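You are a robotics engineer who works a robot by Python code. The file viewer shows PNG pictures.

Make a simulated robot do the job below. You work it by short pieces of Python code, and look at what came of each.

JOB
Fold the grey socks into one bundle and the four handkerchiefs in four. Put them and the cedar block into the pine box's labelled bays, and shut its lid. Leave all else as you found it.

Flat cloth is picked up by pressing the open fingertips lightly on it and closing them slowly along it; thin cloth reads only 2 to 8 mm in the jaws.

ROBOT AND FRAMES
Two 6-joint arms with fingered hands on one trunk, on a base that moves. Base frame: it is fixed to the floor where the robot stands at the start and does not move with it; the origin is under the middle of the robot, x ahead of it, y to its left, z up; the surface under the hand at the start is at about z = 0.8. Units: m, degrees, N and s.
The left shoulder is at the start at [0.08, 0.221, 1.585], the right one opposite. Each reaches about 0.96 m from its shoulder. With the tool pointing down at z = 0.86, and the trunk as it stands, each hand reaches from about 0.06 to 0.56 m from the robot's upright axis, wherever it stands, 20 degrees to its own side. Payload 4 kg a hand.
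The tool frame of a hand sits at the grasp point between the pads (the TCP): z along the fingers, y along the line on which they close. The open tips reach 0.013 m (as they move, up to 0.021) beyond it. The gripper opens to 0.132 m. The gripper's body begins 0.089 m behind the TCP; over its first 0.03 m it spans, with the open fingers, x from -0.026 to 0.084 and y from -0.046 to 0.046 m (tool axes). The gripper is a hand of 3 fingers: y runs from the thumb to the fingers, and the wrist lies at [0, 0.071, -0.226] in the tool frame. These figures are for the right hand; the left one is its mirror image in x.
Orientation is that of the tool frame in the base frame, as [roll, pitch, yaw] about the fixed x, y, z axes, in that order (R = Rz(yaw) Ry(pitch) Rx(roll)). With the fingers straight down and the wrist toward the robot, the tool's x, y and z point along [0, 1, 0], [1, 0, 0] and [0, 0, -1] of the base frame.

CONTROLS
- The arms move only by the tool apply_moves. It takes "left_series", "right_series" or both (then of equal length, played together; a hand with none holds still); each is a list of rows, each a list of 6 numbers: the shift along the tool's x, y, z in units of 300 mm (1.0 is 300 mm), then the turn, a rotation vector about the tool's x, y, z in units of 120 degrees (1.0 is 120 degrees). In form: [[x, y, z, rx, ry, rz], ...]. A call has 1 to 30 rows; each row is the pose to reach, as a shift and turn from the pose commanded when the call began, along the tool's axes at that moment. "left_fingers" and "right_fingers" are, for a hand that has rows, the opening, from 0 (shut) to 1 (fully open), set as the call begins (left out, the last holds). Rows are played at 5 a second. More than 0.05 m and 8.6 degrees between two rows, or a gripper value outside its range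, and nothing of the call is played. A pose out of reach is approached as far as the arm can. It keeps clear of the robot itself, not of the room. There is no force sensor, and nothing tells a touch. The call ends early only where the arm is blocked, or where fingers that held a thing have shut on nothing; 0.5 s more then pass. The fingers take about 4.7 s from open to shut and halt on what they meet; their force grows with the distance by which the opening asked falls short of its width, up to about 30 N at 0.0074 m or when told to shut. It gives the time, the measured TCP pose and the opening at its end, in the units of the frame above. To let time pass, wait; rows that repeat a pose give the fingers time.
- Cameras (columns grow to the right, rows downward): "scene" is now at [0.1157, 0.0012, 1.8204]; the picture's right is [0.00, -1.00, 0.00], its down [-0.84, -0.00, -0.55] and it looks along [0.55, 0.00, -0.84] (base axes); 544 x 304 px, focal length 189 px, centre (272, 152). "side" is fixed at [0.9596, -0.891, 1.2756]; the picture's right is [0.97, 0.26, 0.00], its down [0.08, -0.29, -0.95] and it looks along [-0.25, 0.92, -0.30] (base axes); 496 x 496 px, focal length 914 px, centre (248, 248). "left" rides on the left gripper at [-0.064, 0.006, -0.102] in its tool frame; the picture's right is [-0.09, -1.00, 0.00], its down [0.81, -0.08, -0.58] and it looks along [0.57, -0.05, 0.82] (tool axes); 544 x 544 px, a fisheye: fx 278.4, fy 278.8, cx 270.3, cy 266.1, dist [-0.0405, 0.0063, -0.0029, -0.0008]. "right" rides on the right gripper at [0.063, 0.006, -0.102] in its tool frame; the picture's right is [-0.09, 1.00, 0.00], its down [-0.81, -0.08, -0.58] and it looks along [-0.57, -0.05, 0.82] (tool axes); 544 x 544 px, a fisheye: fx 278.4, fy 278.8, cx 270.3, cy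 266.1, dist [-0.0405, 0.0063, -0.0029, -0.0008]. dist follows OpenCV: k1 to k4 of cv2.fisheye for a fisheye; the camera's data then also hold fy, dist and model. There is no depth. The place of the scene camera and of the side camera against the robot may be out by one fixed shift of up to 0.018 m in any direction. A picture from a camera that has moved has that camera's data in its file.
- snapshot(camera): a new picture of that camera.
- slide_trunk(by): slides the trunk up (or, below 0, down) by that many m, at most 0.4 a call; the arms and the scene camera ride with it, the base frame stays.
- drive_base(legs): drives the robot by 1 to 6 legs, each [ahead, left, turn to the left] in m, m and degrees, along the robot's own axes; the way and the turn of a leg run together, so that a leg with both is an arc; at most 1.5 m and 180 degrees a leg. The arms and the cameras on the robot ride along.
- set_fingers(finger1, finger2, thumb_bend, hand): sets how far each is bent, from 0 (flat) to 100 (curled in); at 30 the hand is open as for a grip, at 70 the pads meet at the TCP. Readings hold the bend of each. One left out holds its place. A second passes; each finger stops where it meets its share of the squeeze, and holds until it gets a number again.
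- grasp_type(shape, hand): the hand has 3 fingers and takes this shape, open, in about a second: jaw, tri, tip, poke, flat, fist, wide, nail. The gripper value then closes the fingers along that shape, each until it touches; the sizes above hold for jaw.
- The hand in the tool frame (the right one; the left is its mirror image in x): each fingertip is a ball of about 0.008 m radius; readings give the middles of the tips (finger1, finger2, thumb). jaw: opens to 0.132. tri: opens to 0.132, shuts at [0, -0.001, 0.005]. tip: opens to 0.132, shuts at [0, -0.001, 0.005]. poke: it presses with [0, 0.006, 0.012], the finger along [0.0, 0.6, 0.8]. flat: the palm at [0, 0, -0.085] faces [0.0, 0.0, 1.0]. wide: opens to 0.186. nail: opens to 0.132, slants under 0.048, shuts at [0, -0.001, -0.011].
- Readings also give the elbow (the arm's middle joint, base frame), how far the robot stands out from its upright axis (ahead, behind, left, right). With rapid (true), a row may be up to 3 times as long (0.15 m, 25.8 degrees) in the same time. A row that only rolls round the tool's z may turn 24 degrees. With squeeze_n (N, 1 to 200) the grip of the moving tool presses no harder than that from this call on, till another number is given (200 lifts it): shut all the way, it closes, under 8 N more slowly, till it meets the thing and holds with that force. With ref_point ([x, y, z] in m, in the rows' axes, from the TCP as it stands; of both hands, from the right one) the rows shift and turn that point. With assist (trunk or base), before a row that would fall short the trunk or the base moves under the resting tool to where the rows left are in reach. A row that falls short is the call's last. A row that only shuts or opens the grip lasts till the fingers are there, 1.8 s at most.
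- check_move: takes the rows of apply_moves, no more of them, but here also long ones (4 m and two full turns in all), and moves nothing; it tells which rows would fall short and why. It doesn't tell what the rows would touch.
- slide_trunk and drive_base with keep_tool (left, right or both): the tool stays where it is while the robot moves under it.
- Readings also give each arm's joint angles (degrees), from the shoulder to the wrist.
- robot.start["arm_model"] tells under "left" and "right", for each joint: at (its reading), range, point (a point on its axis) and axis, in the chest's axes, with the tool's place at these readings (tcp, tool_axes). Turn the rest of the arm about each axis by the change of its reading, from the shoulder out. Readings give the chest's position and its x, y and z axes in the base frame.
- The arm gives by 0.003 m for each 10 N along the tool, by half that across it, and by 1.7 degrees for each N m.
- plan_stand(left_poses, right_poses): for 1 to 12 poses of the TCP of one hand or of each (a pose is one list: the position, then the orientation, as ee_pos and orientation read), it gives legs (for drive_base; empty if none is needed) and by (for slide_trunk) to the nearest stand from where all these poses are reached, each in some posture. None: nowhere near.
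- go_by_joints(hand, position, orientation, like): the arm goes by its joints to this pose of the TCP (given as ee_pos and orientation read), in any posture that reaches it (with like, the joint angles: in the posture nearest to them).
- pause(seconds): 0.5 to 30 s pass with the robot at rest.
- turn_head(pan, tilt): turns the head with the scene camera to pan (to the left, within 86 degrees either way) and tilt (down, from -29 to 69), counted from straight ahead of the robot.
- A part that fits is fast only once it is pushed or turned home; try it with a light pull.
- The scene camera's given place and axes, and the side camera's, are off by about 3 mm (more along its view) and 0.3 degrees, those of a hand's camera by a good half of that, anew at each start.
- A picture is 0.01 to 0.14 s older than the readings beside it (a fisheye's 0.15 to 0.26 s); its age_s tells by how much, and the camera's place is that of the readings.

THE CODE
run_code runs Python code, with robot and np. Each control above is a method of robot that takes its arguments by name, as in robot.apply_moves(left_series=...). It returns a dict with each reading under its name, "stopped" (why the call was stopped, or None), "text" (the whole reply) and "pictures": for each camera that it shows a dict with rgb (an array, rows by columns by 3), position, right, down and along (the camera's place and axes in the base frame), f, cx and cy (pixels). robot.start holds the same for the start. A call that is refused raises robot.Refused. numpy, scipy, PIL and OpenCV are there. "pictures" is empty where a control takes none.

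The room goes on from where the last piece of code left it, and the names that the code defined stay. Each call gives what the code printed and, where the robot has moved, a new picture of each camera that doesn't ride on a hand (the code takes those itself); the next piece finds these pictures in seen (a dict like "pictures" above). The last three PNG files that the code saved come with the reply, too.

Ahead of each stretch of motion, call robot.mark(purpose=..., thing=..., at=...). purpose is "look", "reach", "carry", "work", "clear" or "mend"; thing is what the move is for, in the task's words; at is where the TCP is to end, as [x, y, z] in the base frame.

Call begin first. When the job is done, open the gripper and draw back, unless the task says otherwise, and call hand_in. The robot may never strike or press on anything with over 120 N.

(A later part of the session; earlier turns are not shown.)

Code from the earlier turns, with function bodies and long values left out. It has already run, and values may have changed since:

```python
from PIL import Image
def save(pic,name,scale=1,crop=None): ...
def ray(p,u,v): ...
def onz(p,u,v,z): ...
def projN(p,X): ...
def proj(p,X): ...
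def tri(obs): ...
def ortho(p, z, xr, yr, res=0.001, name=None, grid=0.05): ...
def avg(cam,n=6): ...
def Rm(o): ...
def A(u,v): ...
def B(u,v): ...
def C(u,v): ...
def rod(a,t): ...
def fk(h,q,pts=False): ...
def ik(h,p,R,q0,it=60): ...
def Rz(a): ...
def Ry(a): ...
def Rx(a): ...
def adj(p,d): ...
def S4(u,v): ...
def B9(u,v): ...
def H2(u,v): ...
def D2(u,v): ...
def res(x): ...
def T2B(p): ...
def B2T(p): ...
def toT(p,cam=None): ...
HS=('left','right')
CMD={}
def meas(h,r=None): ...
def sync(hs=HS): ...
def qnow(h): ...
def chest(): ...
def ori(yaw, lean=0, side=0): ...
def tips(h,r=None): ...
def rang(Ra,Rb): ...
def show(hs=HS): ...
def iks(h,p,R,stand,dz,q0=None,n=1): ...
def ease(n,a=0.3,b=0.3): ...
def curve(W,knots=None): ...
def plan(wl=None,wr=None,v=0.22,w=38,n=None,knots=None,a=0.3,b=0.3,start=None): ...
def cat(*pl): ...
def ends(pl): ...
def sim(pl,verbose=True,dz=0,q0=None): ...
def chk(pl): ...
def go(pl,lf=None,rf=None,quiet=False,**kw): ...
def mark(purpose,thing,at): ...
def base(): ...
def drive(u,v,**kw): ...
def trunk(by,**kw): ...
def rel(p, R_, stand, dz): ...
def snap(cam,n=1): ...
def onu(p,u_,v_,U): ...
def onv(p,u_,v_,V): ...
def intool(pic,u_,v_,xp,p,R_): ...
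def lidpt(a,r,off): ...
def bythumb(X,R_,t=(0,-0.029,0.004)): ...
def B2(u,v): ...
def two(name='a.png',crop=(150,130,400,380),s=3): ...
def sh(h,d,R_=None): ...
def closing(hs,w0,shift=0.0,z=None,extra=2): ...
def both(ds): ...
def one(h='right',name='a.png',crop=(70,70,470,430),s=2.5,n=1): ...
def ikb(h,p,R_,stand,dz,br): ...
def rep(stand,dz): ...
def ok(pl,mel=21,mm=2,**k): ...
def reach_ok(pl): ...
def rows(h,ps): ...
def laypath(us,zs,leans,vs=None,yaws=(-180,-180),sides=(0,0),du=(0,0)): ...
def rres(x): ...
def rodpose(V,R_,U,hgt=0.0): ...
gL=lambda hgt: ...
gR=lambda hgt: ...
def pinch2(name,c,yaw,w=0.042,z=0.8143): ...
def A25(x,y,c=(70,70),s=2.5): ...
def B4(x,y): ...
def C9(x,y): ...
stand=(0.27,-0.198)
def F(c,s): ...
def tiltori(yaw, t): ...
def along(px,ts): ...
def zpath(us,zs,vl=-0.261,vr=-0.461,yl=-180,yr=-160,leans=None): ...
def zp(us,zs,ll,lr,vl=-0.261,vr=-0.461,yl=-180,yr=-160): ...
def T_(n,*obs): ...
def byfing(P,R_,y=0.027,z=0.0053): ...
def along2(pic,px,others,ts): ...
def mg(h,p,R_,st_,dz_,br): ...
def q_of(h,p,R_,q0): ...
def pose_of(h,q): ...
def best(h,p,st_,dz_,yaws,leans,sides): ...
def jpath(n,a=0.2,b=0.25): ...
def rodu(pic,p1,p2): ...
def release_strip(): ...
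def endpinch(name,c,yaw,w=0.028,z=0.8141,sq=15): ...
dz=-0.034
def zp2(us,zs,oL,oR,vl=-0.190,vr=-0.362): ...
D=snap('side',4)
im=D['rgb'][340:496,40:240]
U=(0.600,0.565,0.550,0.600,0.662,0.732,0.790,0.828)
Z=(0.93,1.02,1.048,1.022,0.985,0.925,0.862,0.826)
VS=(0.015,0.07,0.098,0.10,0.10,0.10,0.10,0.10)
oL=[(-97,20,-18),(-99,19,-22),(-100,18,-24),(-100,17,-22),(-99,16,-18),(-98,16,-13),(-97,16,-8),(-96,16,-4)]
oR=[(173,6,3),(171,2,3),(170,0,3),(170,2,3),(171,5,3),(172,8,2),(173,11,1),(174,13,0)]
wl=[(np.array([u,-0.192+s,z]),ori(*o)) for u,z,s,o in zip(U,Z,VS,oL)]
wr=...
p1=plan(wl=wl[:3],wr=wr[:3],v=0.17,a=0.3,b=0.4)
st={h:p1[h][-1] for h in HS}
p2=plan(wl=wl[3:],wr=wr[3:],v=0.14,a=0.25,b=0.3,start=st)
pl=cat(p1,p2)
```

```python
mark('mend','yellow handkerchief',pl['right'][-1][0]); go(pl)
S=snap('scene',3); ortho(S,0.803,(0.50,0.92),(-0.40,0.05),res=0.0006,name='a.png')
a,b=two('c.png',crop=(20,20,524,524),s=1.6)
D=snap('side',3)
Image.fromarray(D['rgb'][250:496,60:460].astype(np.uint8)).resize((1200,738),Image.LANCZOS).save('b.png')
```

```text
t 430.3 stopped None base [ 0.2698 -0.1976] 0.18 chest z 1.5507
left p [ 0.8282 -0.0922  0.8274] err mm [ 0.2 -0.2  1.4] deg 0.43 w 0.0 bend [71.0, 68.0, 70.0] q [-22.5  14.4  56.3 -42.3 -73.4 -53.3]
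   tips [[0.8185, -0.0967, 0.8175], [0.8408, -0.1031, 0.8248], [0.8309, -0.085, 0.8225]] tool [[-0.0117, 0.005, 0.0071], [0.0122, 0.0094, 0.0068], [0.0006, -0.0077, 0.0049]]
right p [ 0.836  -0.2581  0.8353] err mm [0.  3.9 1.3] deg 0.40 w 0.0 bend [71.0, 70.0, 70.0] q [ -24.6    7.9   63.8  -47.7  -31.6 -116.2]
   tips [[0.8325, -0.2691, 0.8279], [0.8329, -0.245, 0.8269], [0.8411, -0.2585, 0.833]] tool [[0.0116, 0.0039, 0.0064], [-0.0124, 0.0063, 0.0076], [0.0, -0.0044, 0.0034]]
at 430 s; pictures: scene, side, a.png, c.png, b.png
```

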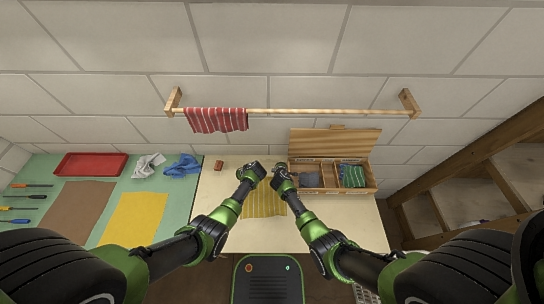

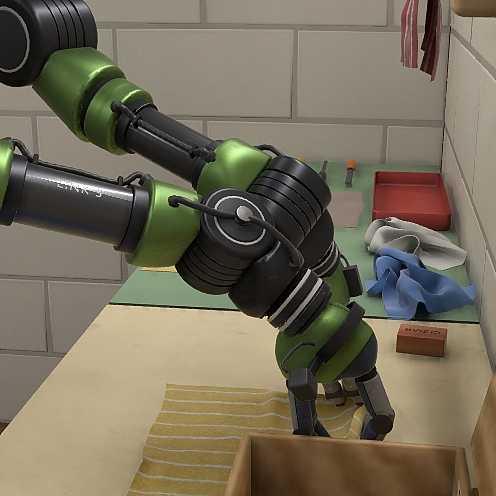

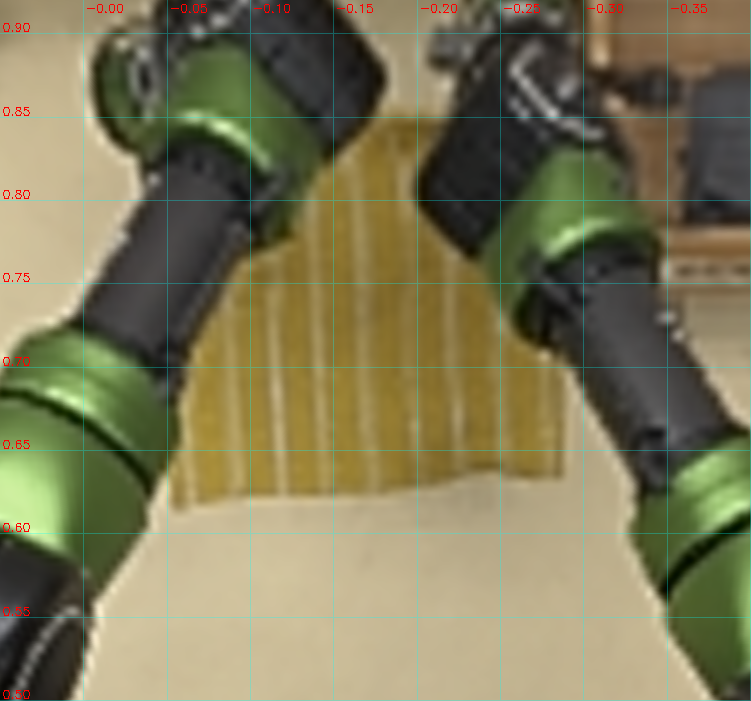

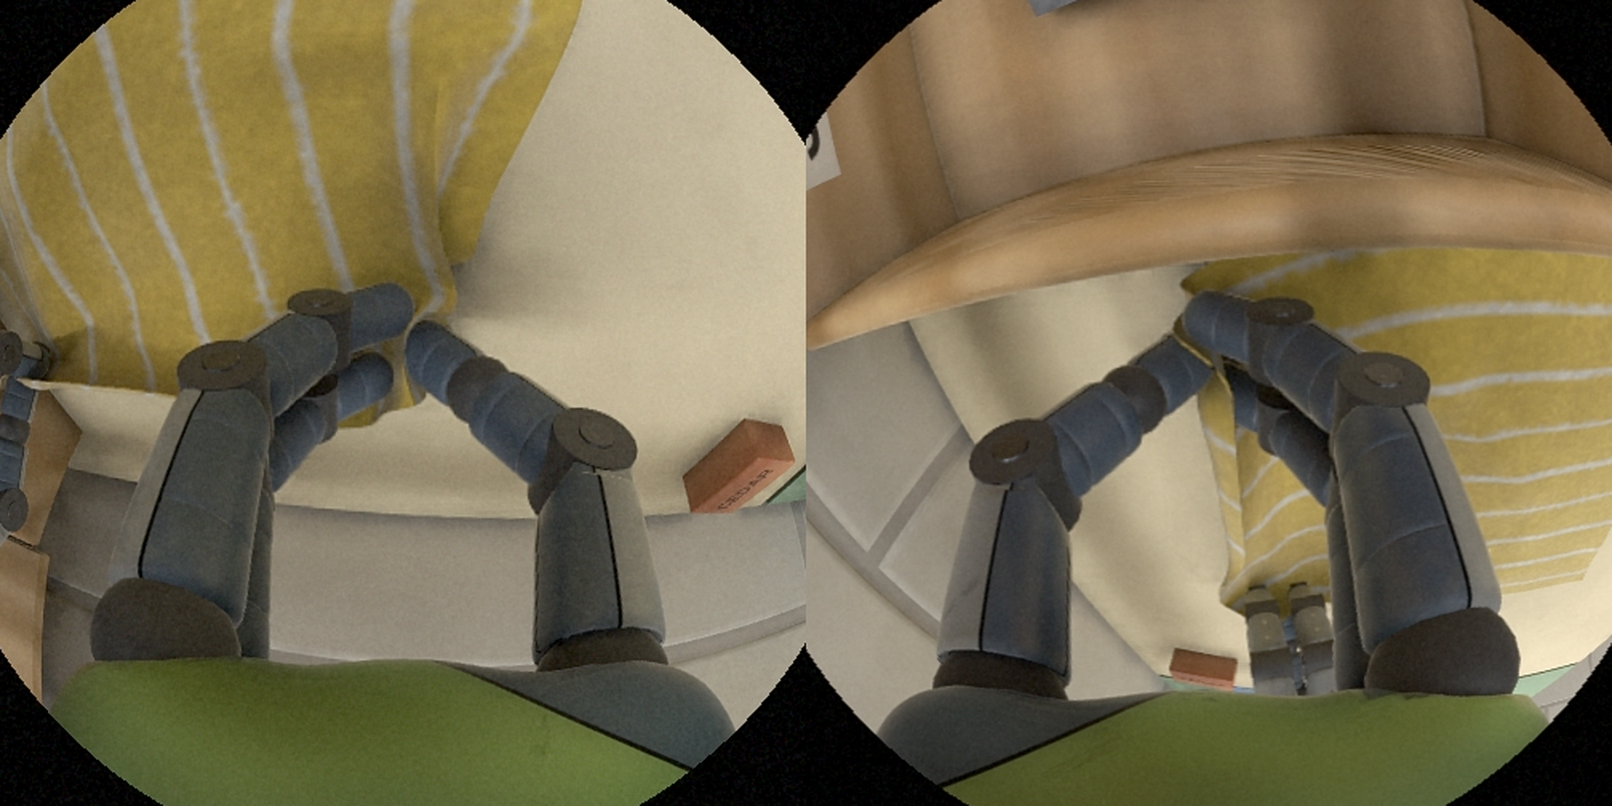

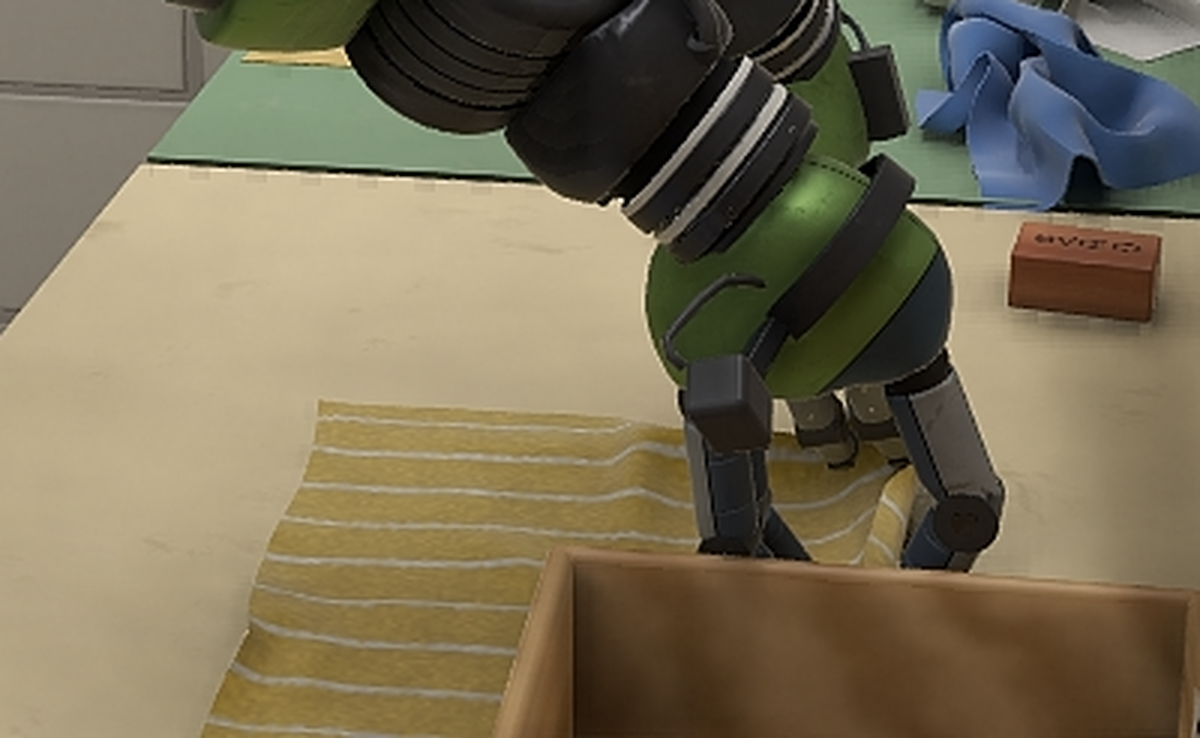

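```python
pl=plan(wl=[(np.array([0.822,-0.095,0.876]),ori(-96,14,-4))],v=0.10)
if ok(pl):
    mark('mend','yellow handkerchief',pl['left'][-1][0]); go(pl)
    a=one('left','a.png',(120,20,440,340),3,n=2); b=one('right','c.png',(200,150,520,470),3,n=2)
    D=snap('side',3); Image.fromarray(D['rgb'][300:496,200:440].astype(np.uint8)).resize((1200,980),Image.LANCZOS).save('b.png')
```

```text
sim left n 4 margin 33 (3, array([-23.,  12.,  68., -40., -82., -61.])) max joint step 5 err 0.0000 end [-23.  12.  68. -40. -82. -61.]
t 431.7 stopped None base [ 0.2698 -0.1976] 0.18 chest z 1.5507
left p [ 0.8219 -0.0944  0.8758] err mm [-0.1  0.6 -0.2] deg 0.10 w 0.0 bend [71.0, 68.0, 70.0] q [-22.9  11.4  69.3 -40.2 -82.8 -61.2]
   tips [[0.8114, -0.0997, 0.866], [0.8344, -0.1052, 0.8727], [0.8244, -0.0871, 0.8709]] tool [[-0.0121, 0.0059, 0.0073], [0.0122, 0.0094, 0.0068], [0.0006, -0.0077, 0.0049]]
at 432 s; pictures: scene, side, a.png, c.png, b.png
```

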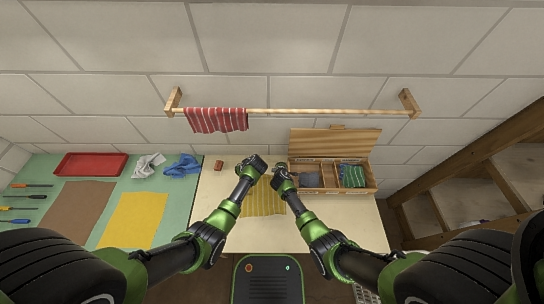

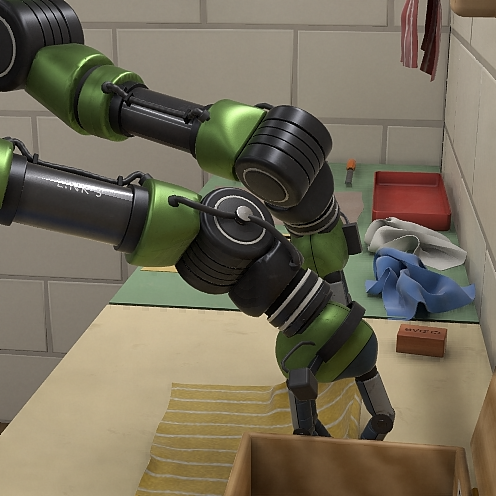

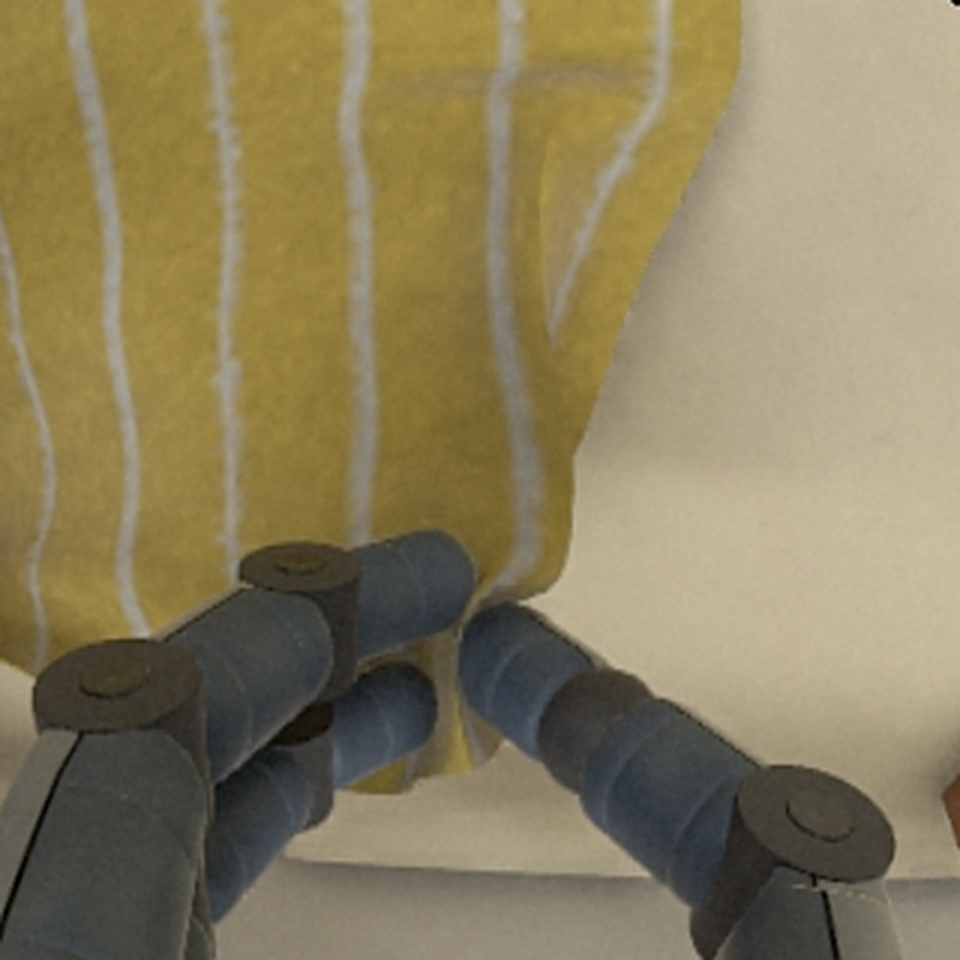

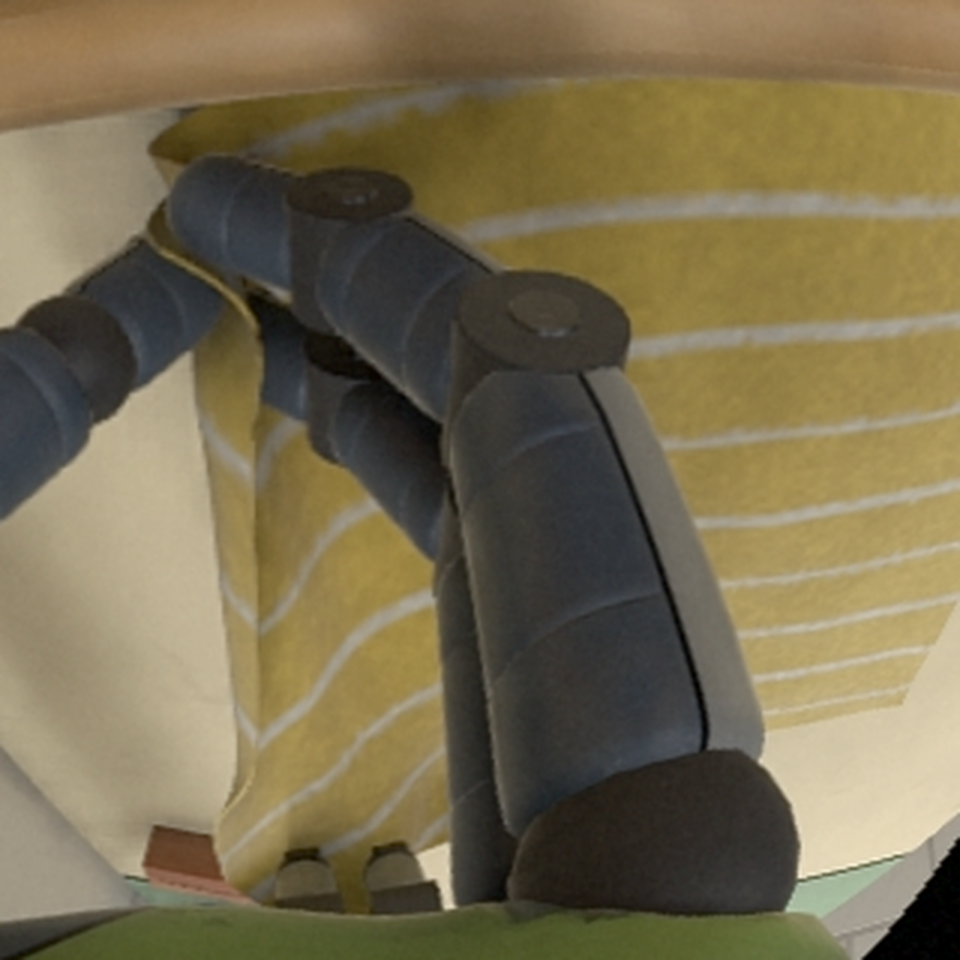

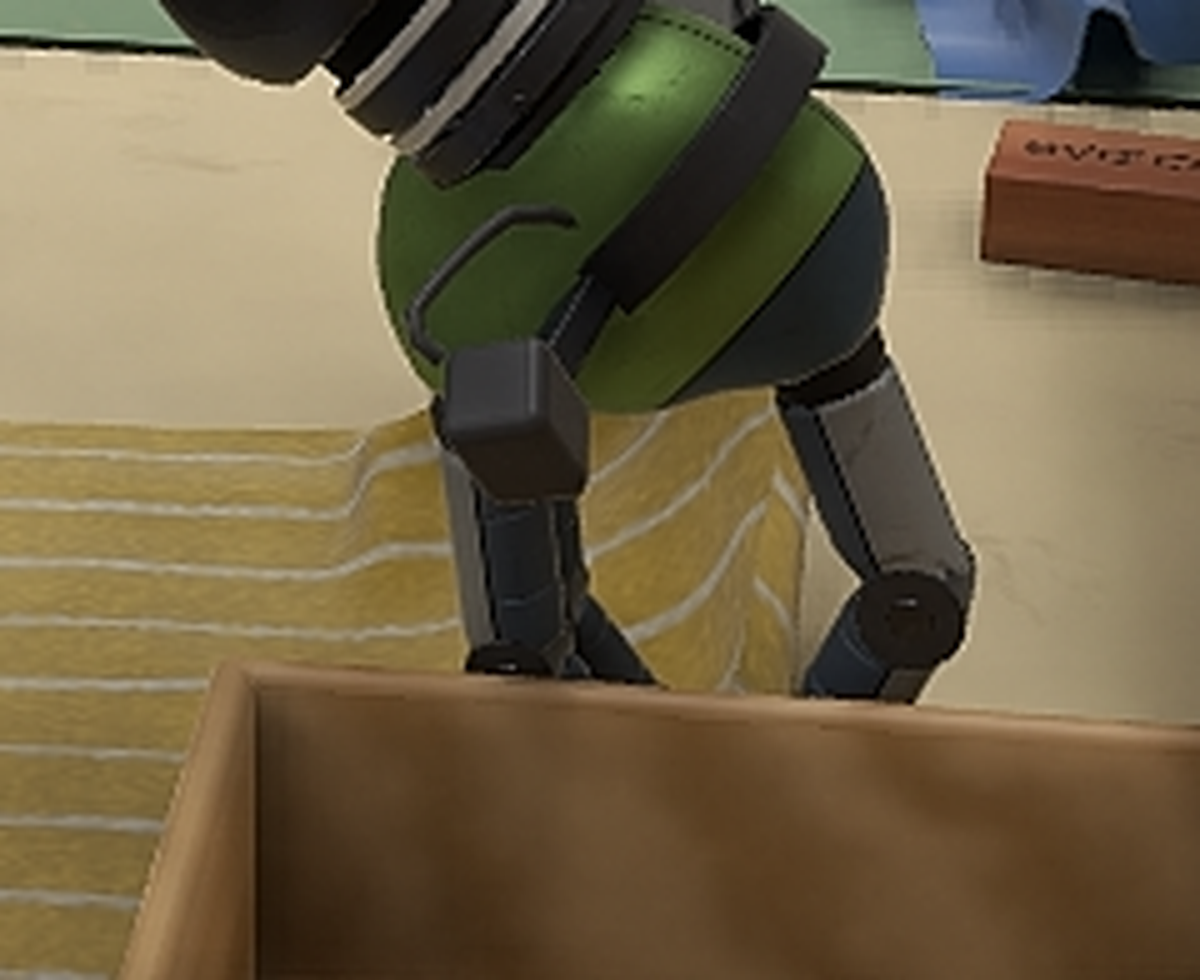

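```python
pl=plan(wl=[(np.array(p),ori(*o)) for p,o in (((0.824,-0.094,0.850),(-97,14,-5)),((0.826,-0.110,0.835),(-99,14,-10)),((0.828,-0.130,0.825),(-101,14,-15)))],v=0.07)
if ok(pl) and reach_ok(pl):
    mark('mend','yellow handkerchief',pl['left'][-1][0]); go(pl)
    a=one('left','a.png',(120,20,440,340),3,n=2)
```

```text
sim left n 7 margin 34 (0, array([-23.,  12.,  67., -40., -81., -61.])) max joint step 3 err 0.0001 end [-22.  15.  56. -33. -67. -59.]
t 433.6 stopped None base [ 0.2698 -0.1976] 0.18 chest z 1.5507
left p [ 0.8285 -0.1283  0.8257] err mm [0.5 1.7 0.7] deg 0.29 w 0.0 bend [70.0, 70.0, 70.0] q [-21.8  13.8  58.  -33.7 -67.4 -59.3]
   tips [[0.8177, -0.1343, 0.8167], [0.84, -0.1385, 0.8234], [0.8317, -0.1222, 0.8197]] tool [[-0.0121, 0.0059, 0.0073], [0.0116, 0.0073, 0.0075], [0.0006, -0.0077, 0.0049]]
at 434 s; pictures: scene, side, a.png
```

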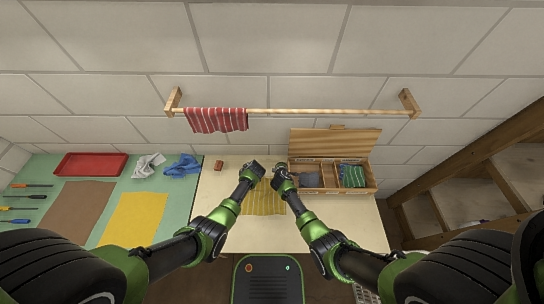

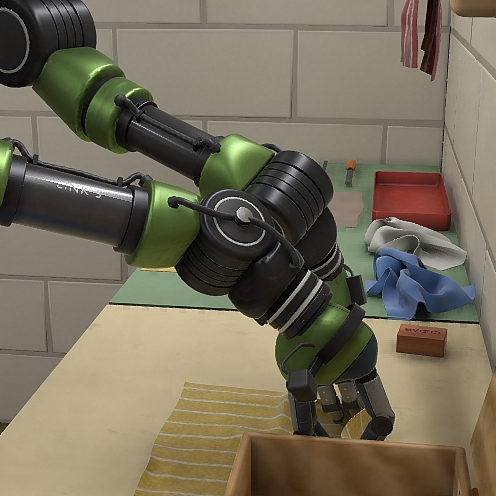

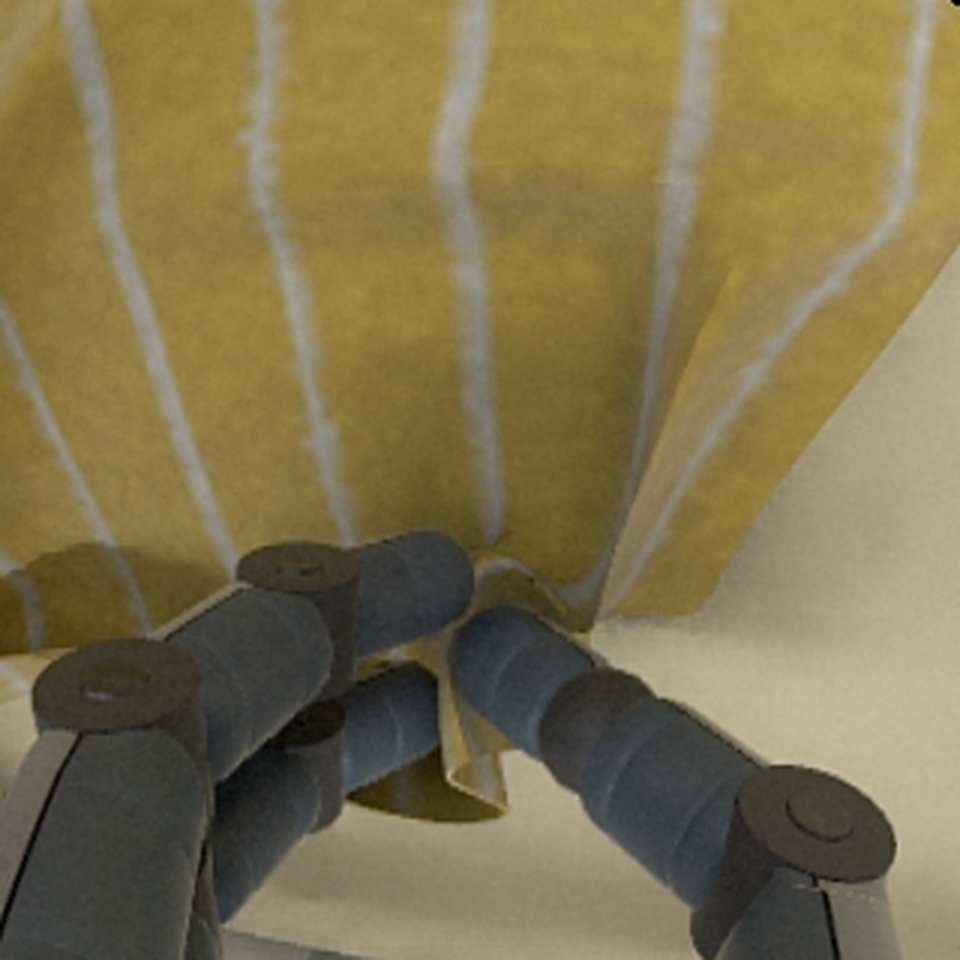

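```python
p0,R0=CMD['left']
p1={'left':[(p0+np.array([0,0.001*i,0.0005*i]),R0) for i in range(1,6)]}
p2=plan(wl=[(np.array([0.826,-0.112,0.852]),ori(-108,14,-12)),(np.array([0.815,-0.075,0.875]),ori(-150,12,-2))],v=0.14,start={'left':p1['left'][-1]},a=0.2)
pl=cat(p1,p2)
if ok(pl) and reach_ok(pl):
    mark('mend','yellow handkerchief',pl['left'][-1][0]); go(pl,lf=0.03)
    a=one('left','a.png',(70,70,470,430),2.5,n=2)
    ortho(a,0.803,(0.70,0.92),(-0.25,0.02),res=0.0003,name='c.png')
    D=snap('side',3); Image.fromarray(D['rgb'][300:496,200:440].astype(np.uint8)).resize((1200,980),Image.LANCZOS).save('b.png')
```

```text
sim left n 14 margin 47 (6, array([-21.,  10.,  67., -37., -68., -69.])) max joint step 7 err 0.0001 end [ -19.    2.   79.  -43.  -48. -107.]
t 436.8 stopped None base [ 0.2698 -0.1976] 0.18 chest z 1.5507
left p [ 0.8148 -0.0734  0.8757] err mm [-0.2  1.6  0.7] deg 0.40 w 0.0291 bend [61.0, 61.0, 61.0] q [ -19.5    1.1   79.8  -44.   -48.9 -107.1]
   tips [[0.7908, -0.0747, 0.8652], [0.8023, -0.0954, 0.868], [0.8355, -0.0609, 0.8762]] tool [[-0.012, 0.0227, 0.0052], [0.0118, 0.023, 0.0055], [-0.0005, -0.0239, 0.0035]]
at 437 s; pictures: scene, side, a.png, c.png, b.png
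```

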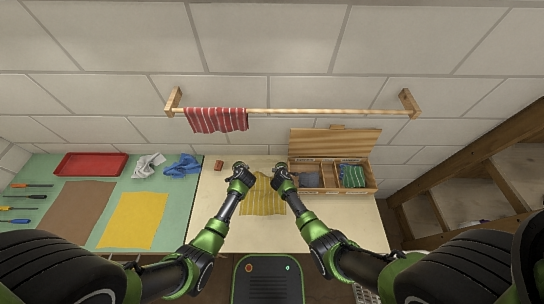

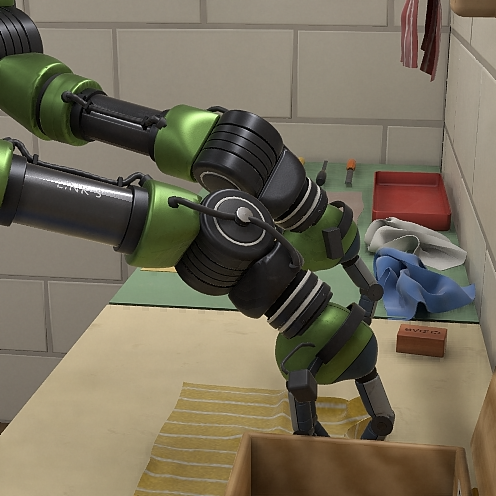

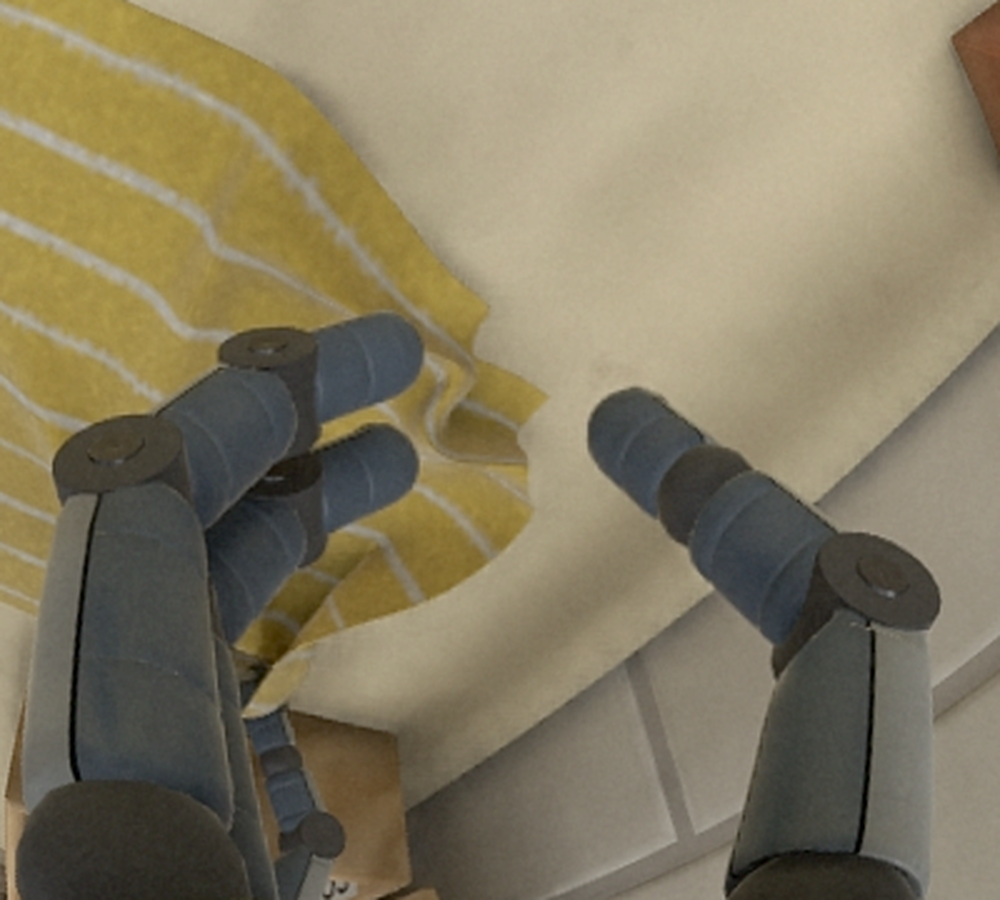

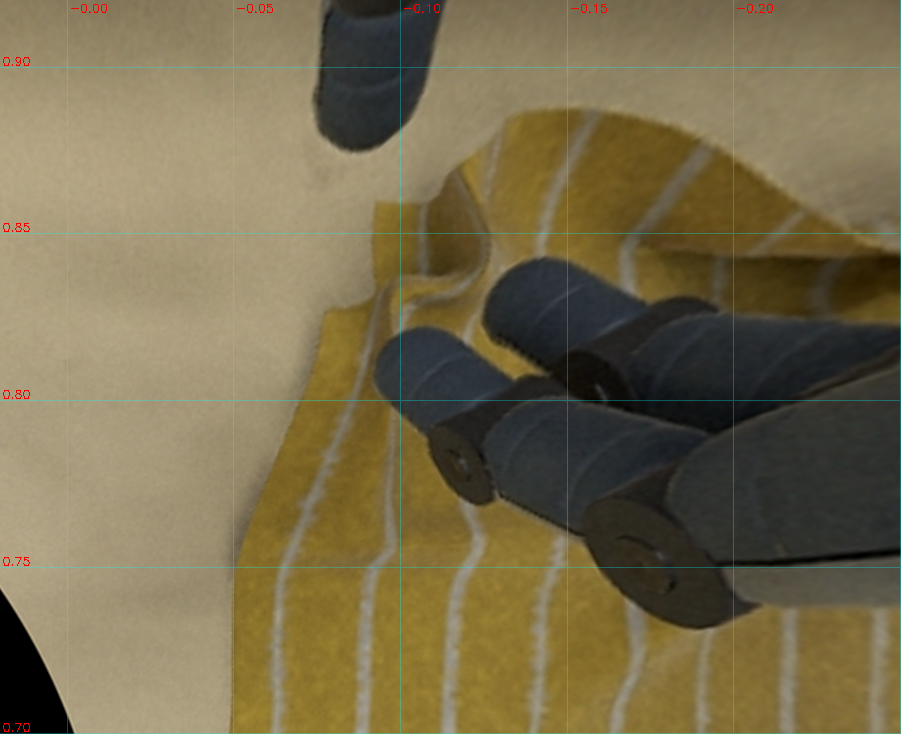

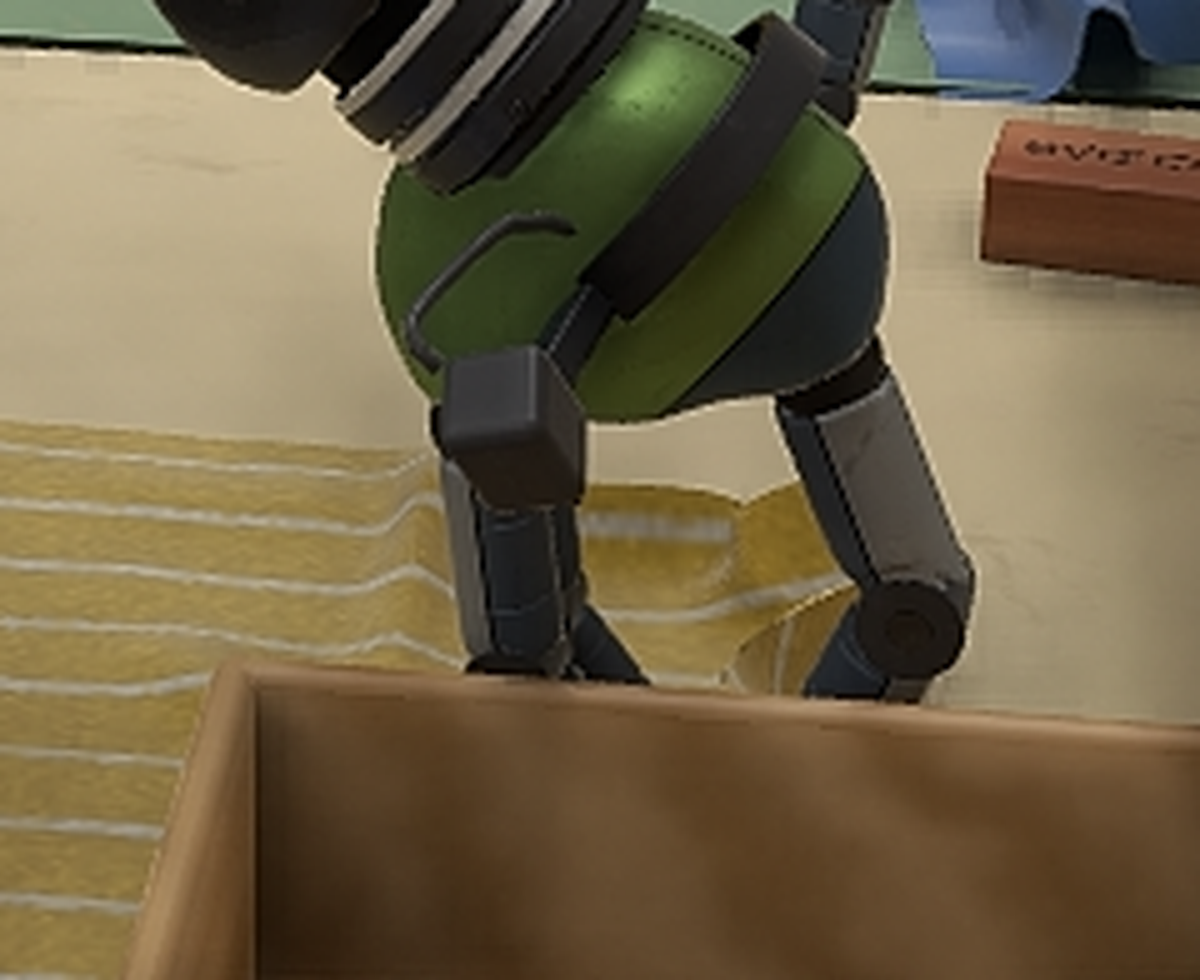

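```python
a=snap('left',3); f=F((70,70),2.5)
print(onz(a,*f(548,396),0.802))
tf=np.array([-0.012,0.0227,0.0052])
def byf1(p,R_): return (np.array(p)-R_@tf,R_)
Rd=ori(-118,14,3)
for t in ([-0.012,0.0227,0.0052],[0.0118,0.023,0.0055],[-0.0005,-0.0239,0.0035]): print(Rd@(np.array(t)-tf))
pl=plan(wl=[byf1((0.852,-0.097,0.835),Rd),byf1((0.851,-0.099,0.8092),Rd)],v=0.10,b=0.6)
p2=plan(wl=[byf1((0.863,-0.058,0.8092),Rd)],v=0.05,start={'left':pl['left'][-1]})
print(ok(cat(pl,p2)),reach_ok(cat(pl,p2)))
for o in ((-135,0,0),(-135,4,0),(-150,0,0),(-150,5,0),(-160,3,0)): print(o,ikb('left',(0.86,-0.064,0.814),ori(*o),stand,dz,-1))
```

```text
[ 0.85986455 -0.09312583  0.802     ]
[0. 0. 0.]
[ 0.02032586 -0.01167168  0.00415347]
[0.03066854 0.03520556 0.01125651]
sim left n 16 margin 35 (9, array([-23.,  24.,  37., -58., -60., -61.])) max joint step 8 err 0.0001 end [-17.  24.  38. -59. -57. -65.]
True True
(-135, 0, 0) (np.float64(23.574372957024963), array([-16.50951297,  24.62276049,  38.57437296, -45.82518215,
       -51.84155281, -92.82839863]))
(-135, 4, 0) (np.float64(28.203588411959778), array([-17.05833052,  21.29335988,  43.20358841, -48.64314919,
       -50.85695902, -89.58416935]))
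(-150, 0, 0) (np.float64(29.85548557987825), array([ -15.16857388,   20.74019708,   44.85548558,  -41.56182895,
        -43.28440269, -109.50181752]))
(-150, 5, 0) (np.float64(34.001371195617466), array([ -15.82405068,   17.26157292,   49.0013712 ,  -46.61171763,
        -41.09771878, -103.97457355]))
(-160, 3, 0) (np.float64(35.057608891337615), array([ -14.35021303,   16.86071666,   50.05760889,  -39.26313974,
        -35.94349153, -119.29773329]))
at 437 s; pictures: scene, side
```

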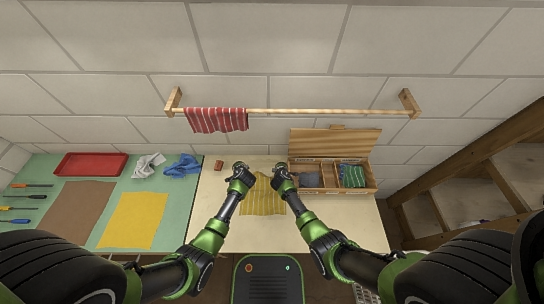

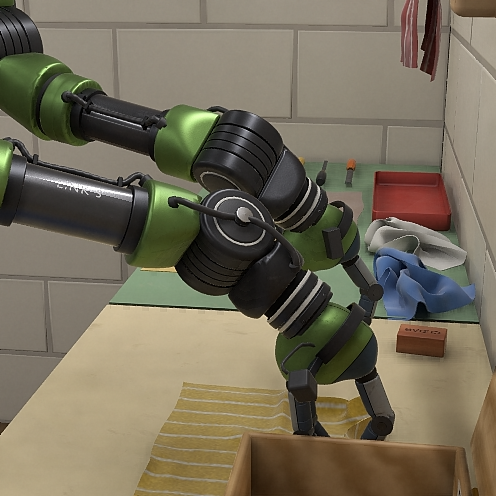

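```python
pl=plan(wl=[byf1((0.851,-0.098,0.835),Rd),byf1((0.851,-0.1005,0.8090),Rd)],v=0.10,b=0.6)
mark('mend','yellow handkerchief',pl['left'][-1][0]); go(pl)
a=one('left','a.png',(120,100,400,340),3.5,n=2)
```

```text
t 439.4 stopped None base [ 0.2698 -0.1976] 0.18 chest z 1.5507
left p [ 0.8707 -0.0848  0.821 ] err mm [0.3 1.8 1.1] deg 0.36 w 0.0291 bend [61.0, 61.0, 61.0] q [-22.9  23.2  39.2 -57.9 -61.4 -62.2]
   tips [[0.8513, -0.0986, 0.81], [0.8717, -0.1103, 0.8141], [0.8819, -0.0634, 0.8215]] tool [[-0.012, 0.0227, 0.0052], [0.0118, 0.023, 0.0055], [-0.0005, -0.0239, 0.0035]]
at 439 s; pictures: scene, side, a.png
```

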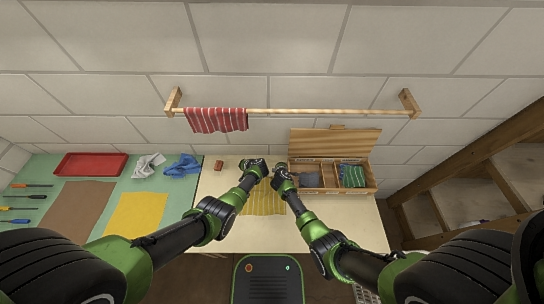

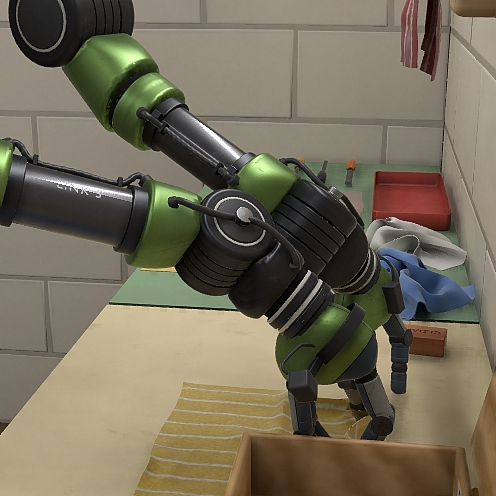

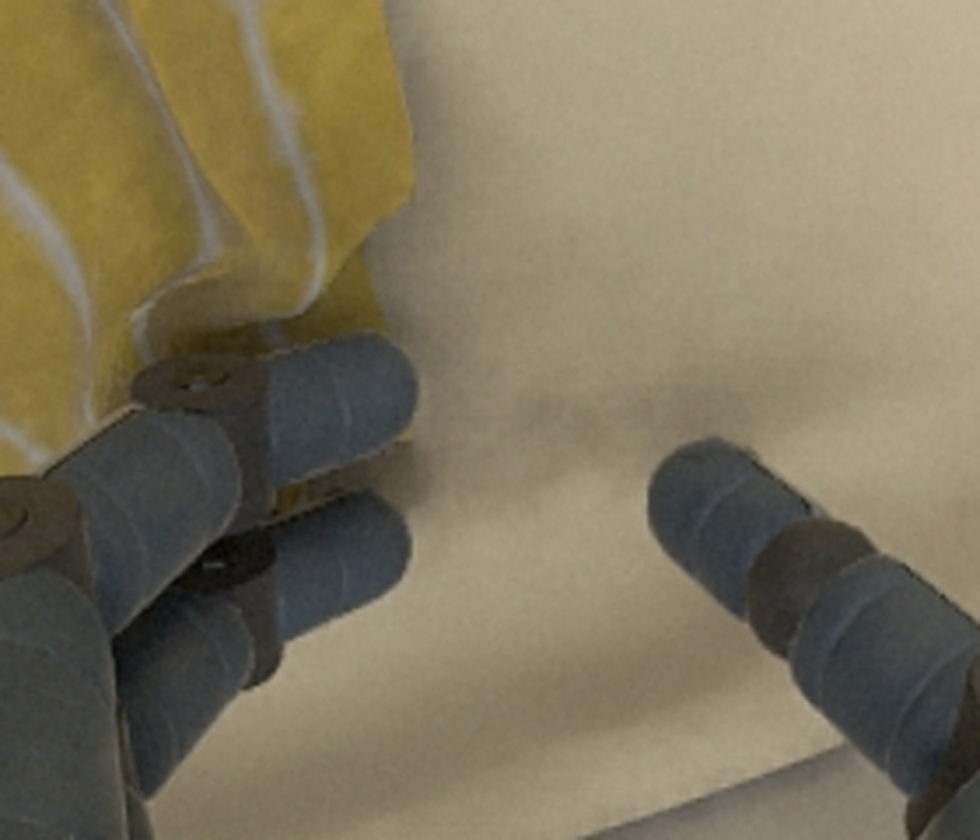

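```python
pl=plan(wl=[byf1((0.8515,-0.0985,0.8080),Rd),byf1((0.862,-0.059,0.8080),Rd)],v=0.045,knots=[0,0.15,1])
p2=plan(wl=[byf1((0.862,-0.059,0.822),Rd),(np.array([0.853,-0.060,0.845]),ori(-138,4,0))],v=0.10,start={'left':pl['left'][-1]})
pl=cat(pl,p2)
if ok(pl):
    mark('mend','yellow handkerchief',pl['left'][-1][0]); go(pl)
    a=one('left','a.png',(70,70,470,430),2.5,n=2)
    ortho(a,0.803,(0.74,0.92),(-0.20,0.02),res=0.00025,name='c.png')
```

```text
sim left n 16 margin 34 (1, array([-22.,  25.,  36., -58., -60., -61.])) max joint step 9 err 0.0001 end [ -17.   16.   58.  -44.  -55. -100.]
t 443.2 stopped None base [ 0.2698 -0.1976] 0.18 chest z 1.5507
left p [ 0.854  -0.0582  0.8461] err mm [1.  1.8 1.1] deg 0.29 w 0.0293 bend [61.0, 61.0, 61.0] q [ -16.6   14.9   59.3  -43.6  -55.3 -100.6]
   tips [[0.8304, -0.0634, 0.8401], [0.8453, -0.0824, 0.8399], [0.8715, -0.0417, 0.8439]] tool [[-0.0122, 0.0212, 0.0043], [0.0118, 0.023, 0.0055], [-0.0005, -0.0239, 0.0035]]
at 443 s; pictures: scene, side, a.png, c.png
```

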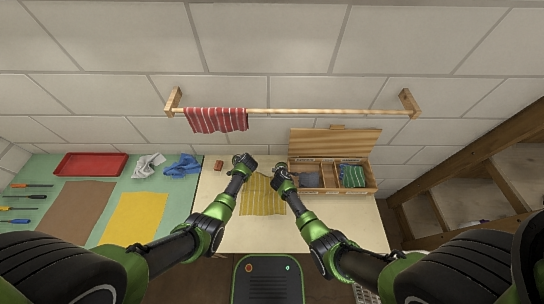

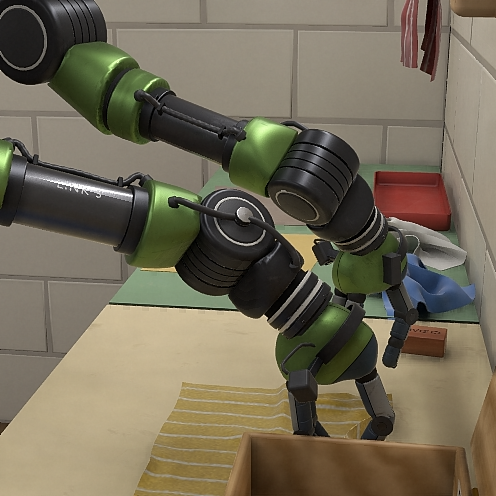

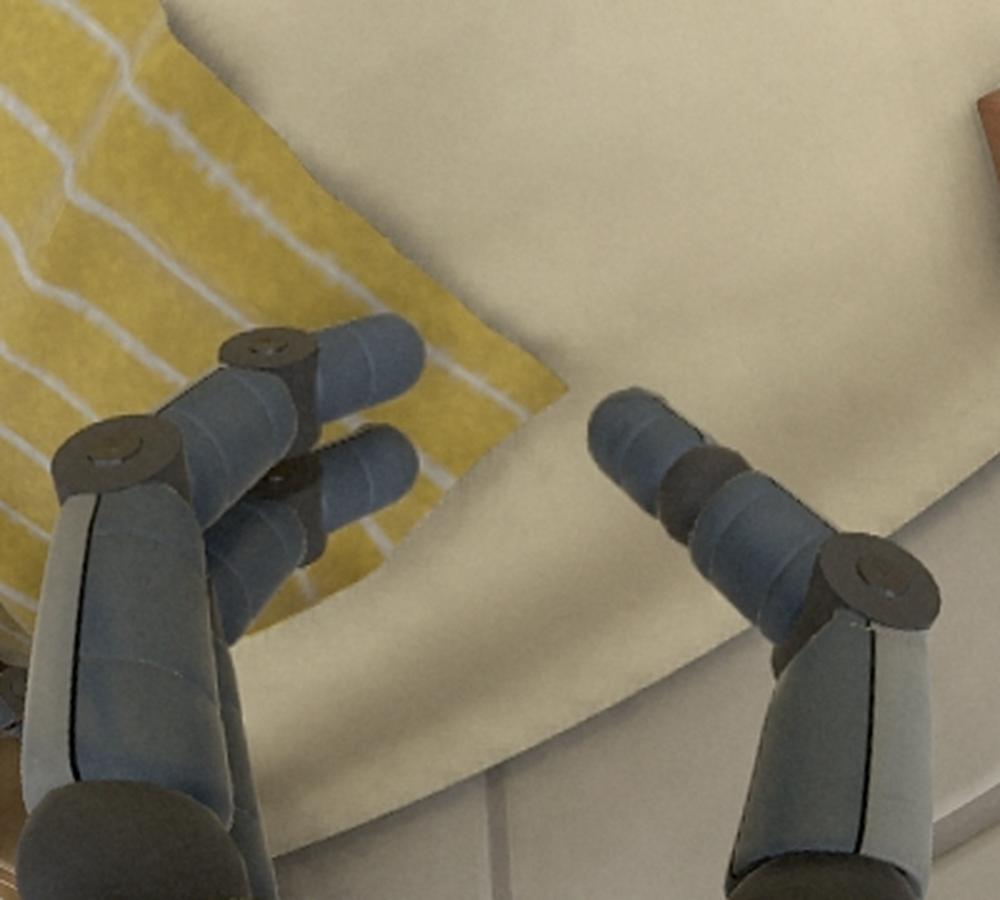

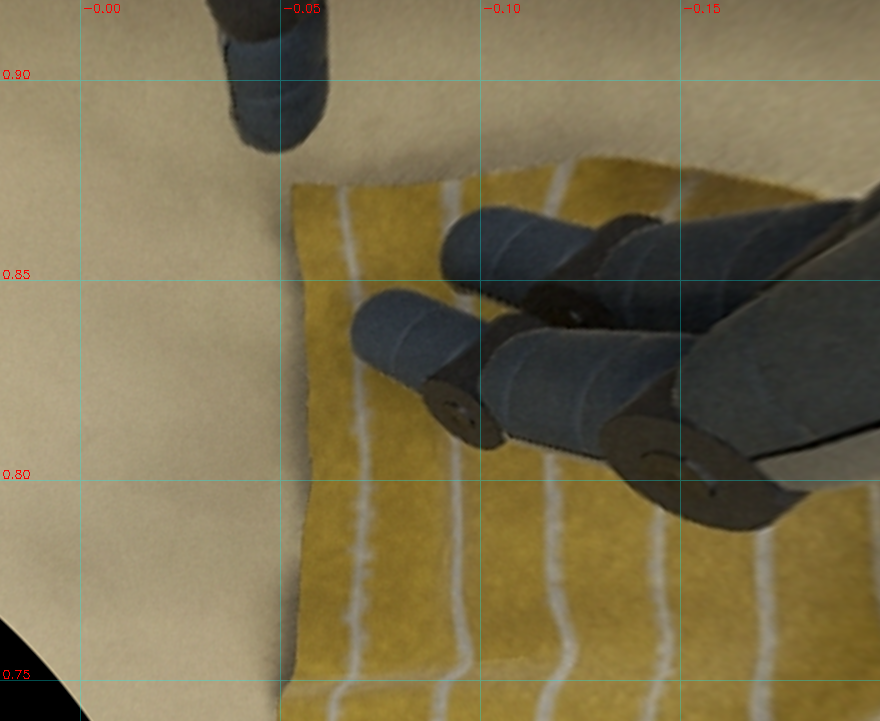

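```python
Rp=ori(-140,0,0); c=np.array([0.8585,-0.0675])
pl=plan(wl=[(np.array([c[0],c[1],0.828]),Rp),(np.array([c[0],c[1],0.8128]),Rp)],v=0.07,b=0.6)
if ok(pl):
    mark('reach','yellow handkerchief',pl['left'][-1][0]); go(pl,lf=0.026)
    a=one('left','a.png',(120,100,400,340),3,n=1)
    gv=meas('left')[0][2]-CMD['left'][0][2]; print(gv)
    if gv>0.0012:
        mark('work','yellow handkerchief',CMD['left'][0]); go(closing(['left'],0.026,0,extra=1),lf=0,squeeze_n=14)
        a=one('left','b.png',(120,100,400,340),3,n=2)
```

```text
sim left n 4 margin 39 (3, array([-17.,  23.,  41., -45., -49., -98.])) max joint step 6 err 0.0000 end [-17.  23.  41. -45. -49. -98.]
t 444.5 stopped None base [ 0.2698 -0.1976] 0.18 chest z 1.5508
left p [ 0.8594 -0.0658  0.8149] err mm [0.9 1.7 2.1] deg 0.20 w 0.0256 bend [63.0, 63.0, 62.0] q [-16.5  22.4  43.  -44.6 -50.1 -98.4]
   tips [[0.8366, -0.0692, 0.8104], [0.8522, -0.0881, 0.8097], [0.8763, -0.0519, 0.8112]] tool [[-0.0121, 0.0196, 0.0045], [0.0124, 0.0199, 0.0052], [0.0003, -0.0219, 0.0037]]
0.0020999999999998797
t 447.7 stopped None base [ 0.2698 -0.1976] 0.18 chest z 1.5507
left p [ 0.8603 -0.0664  0.8155] err mm [1.8 1.1 2.7] deg 0.33 w 0.0 bend [71.0, 70.0, 70.0] q [-16.5  22.3  43.2 -44.6 -50.  -98.4]
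   tips [[0.8478, -0.0611, 0.8094], [0.863, -0.0795, 0.8099], [0.8634, -0.0632, 0.8108]] tool [[-0.0121, 0.0062, 0.006], [0.0117, 0.0064, 0.0056], [-0.0005, -0.0044, 0.0047]]
at 448 s; pictures: scene, side, a.png, b.png
```

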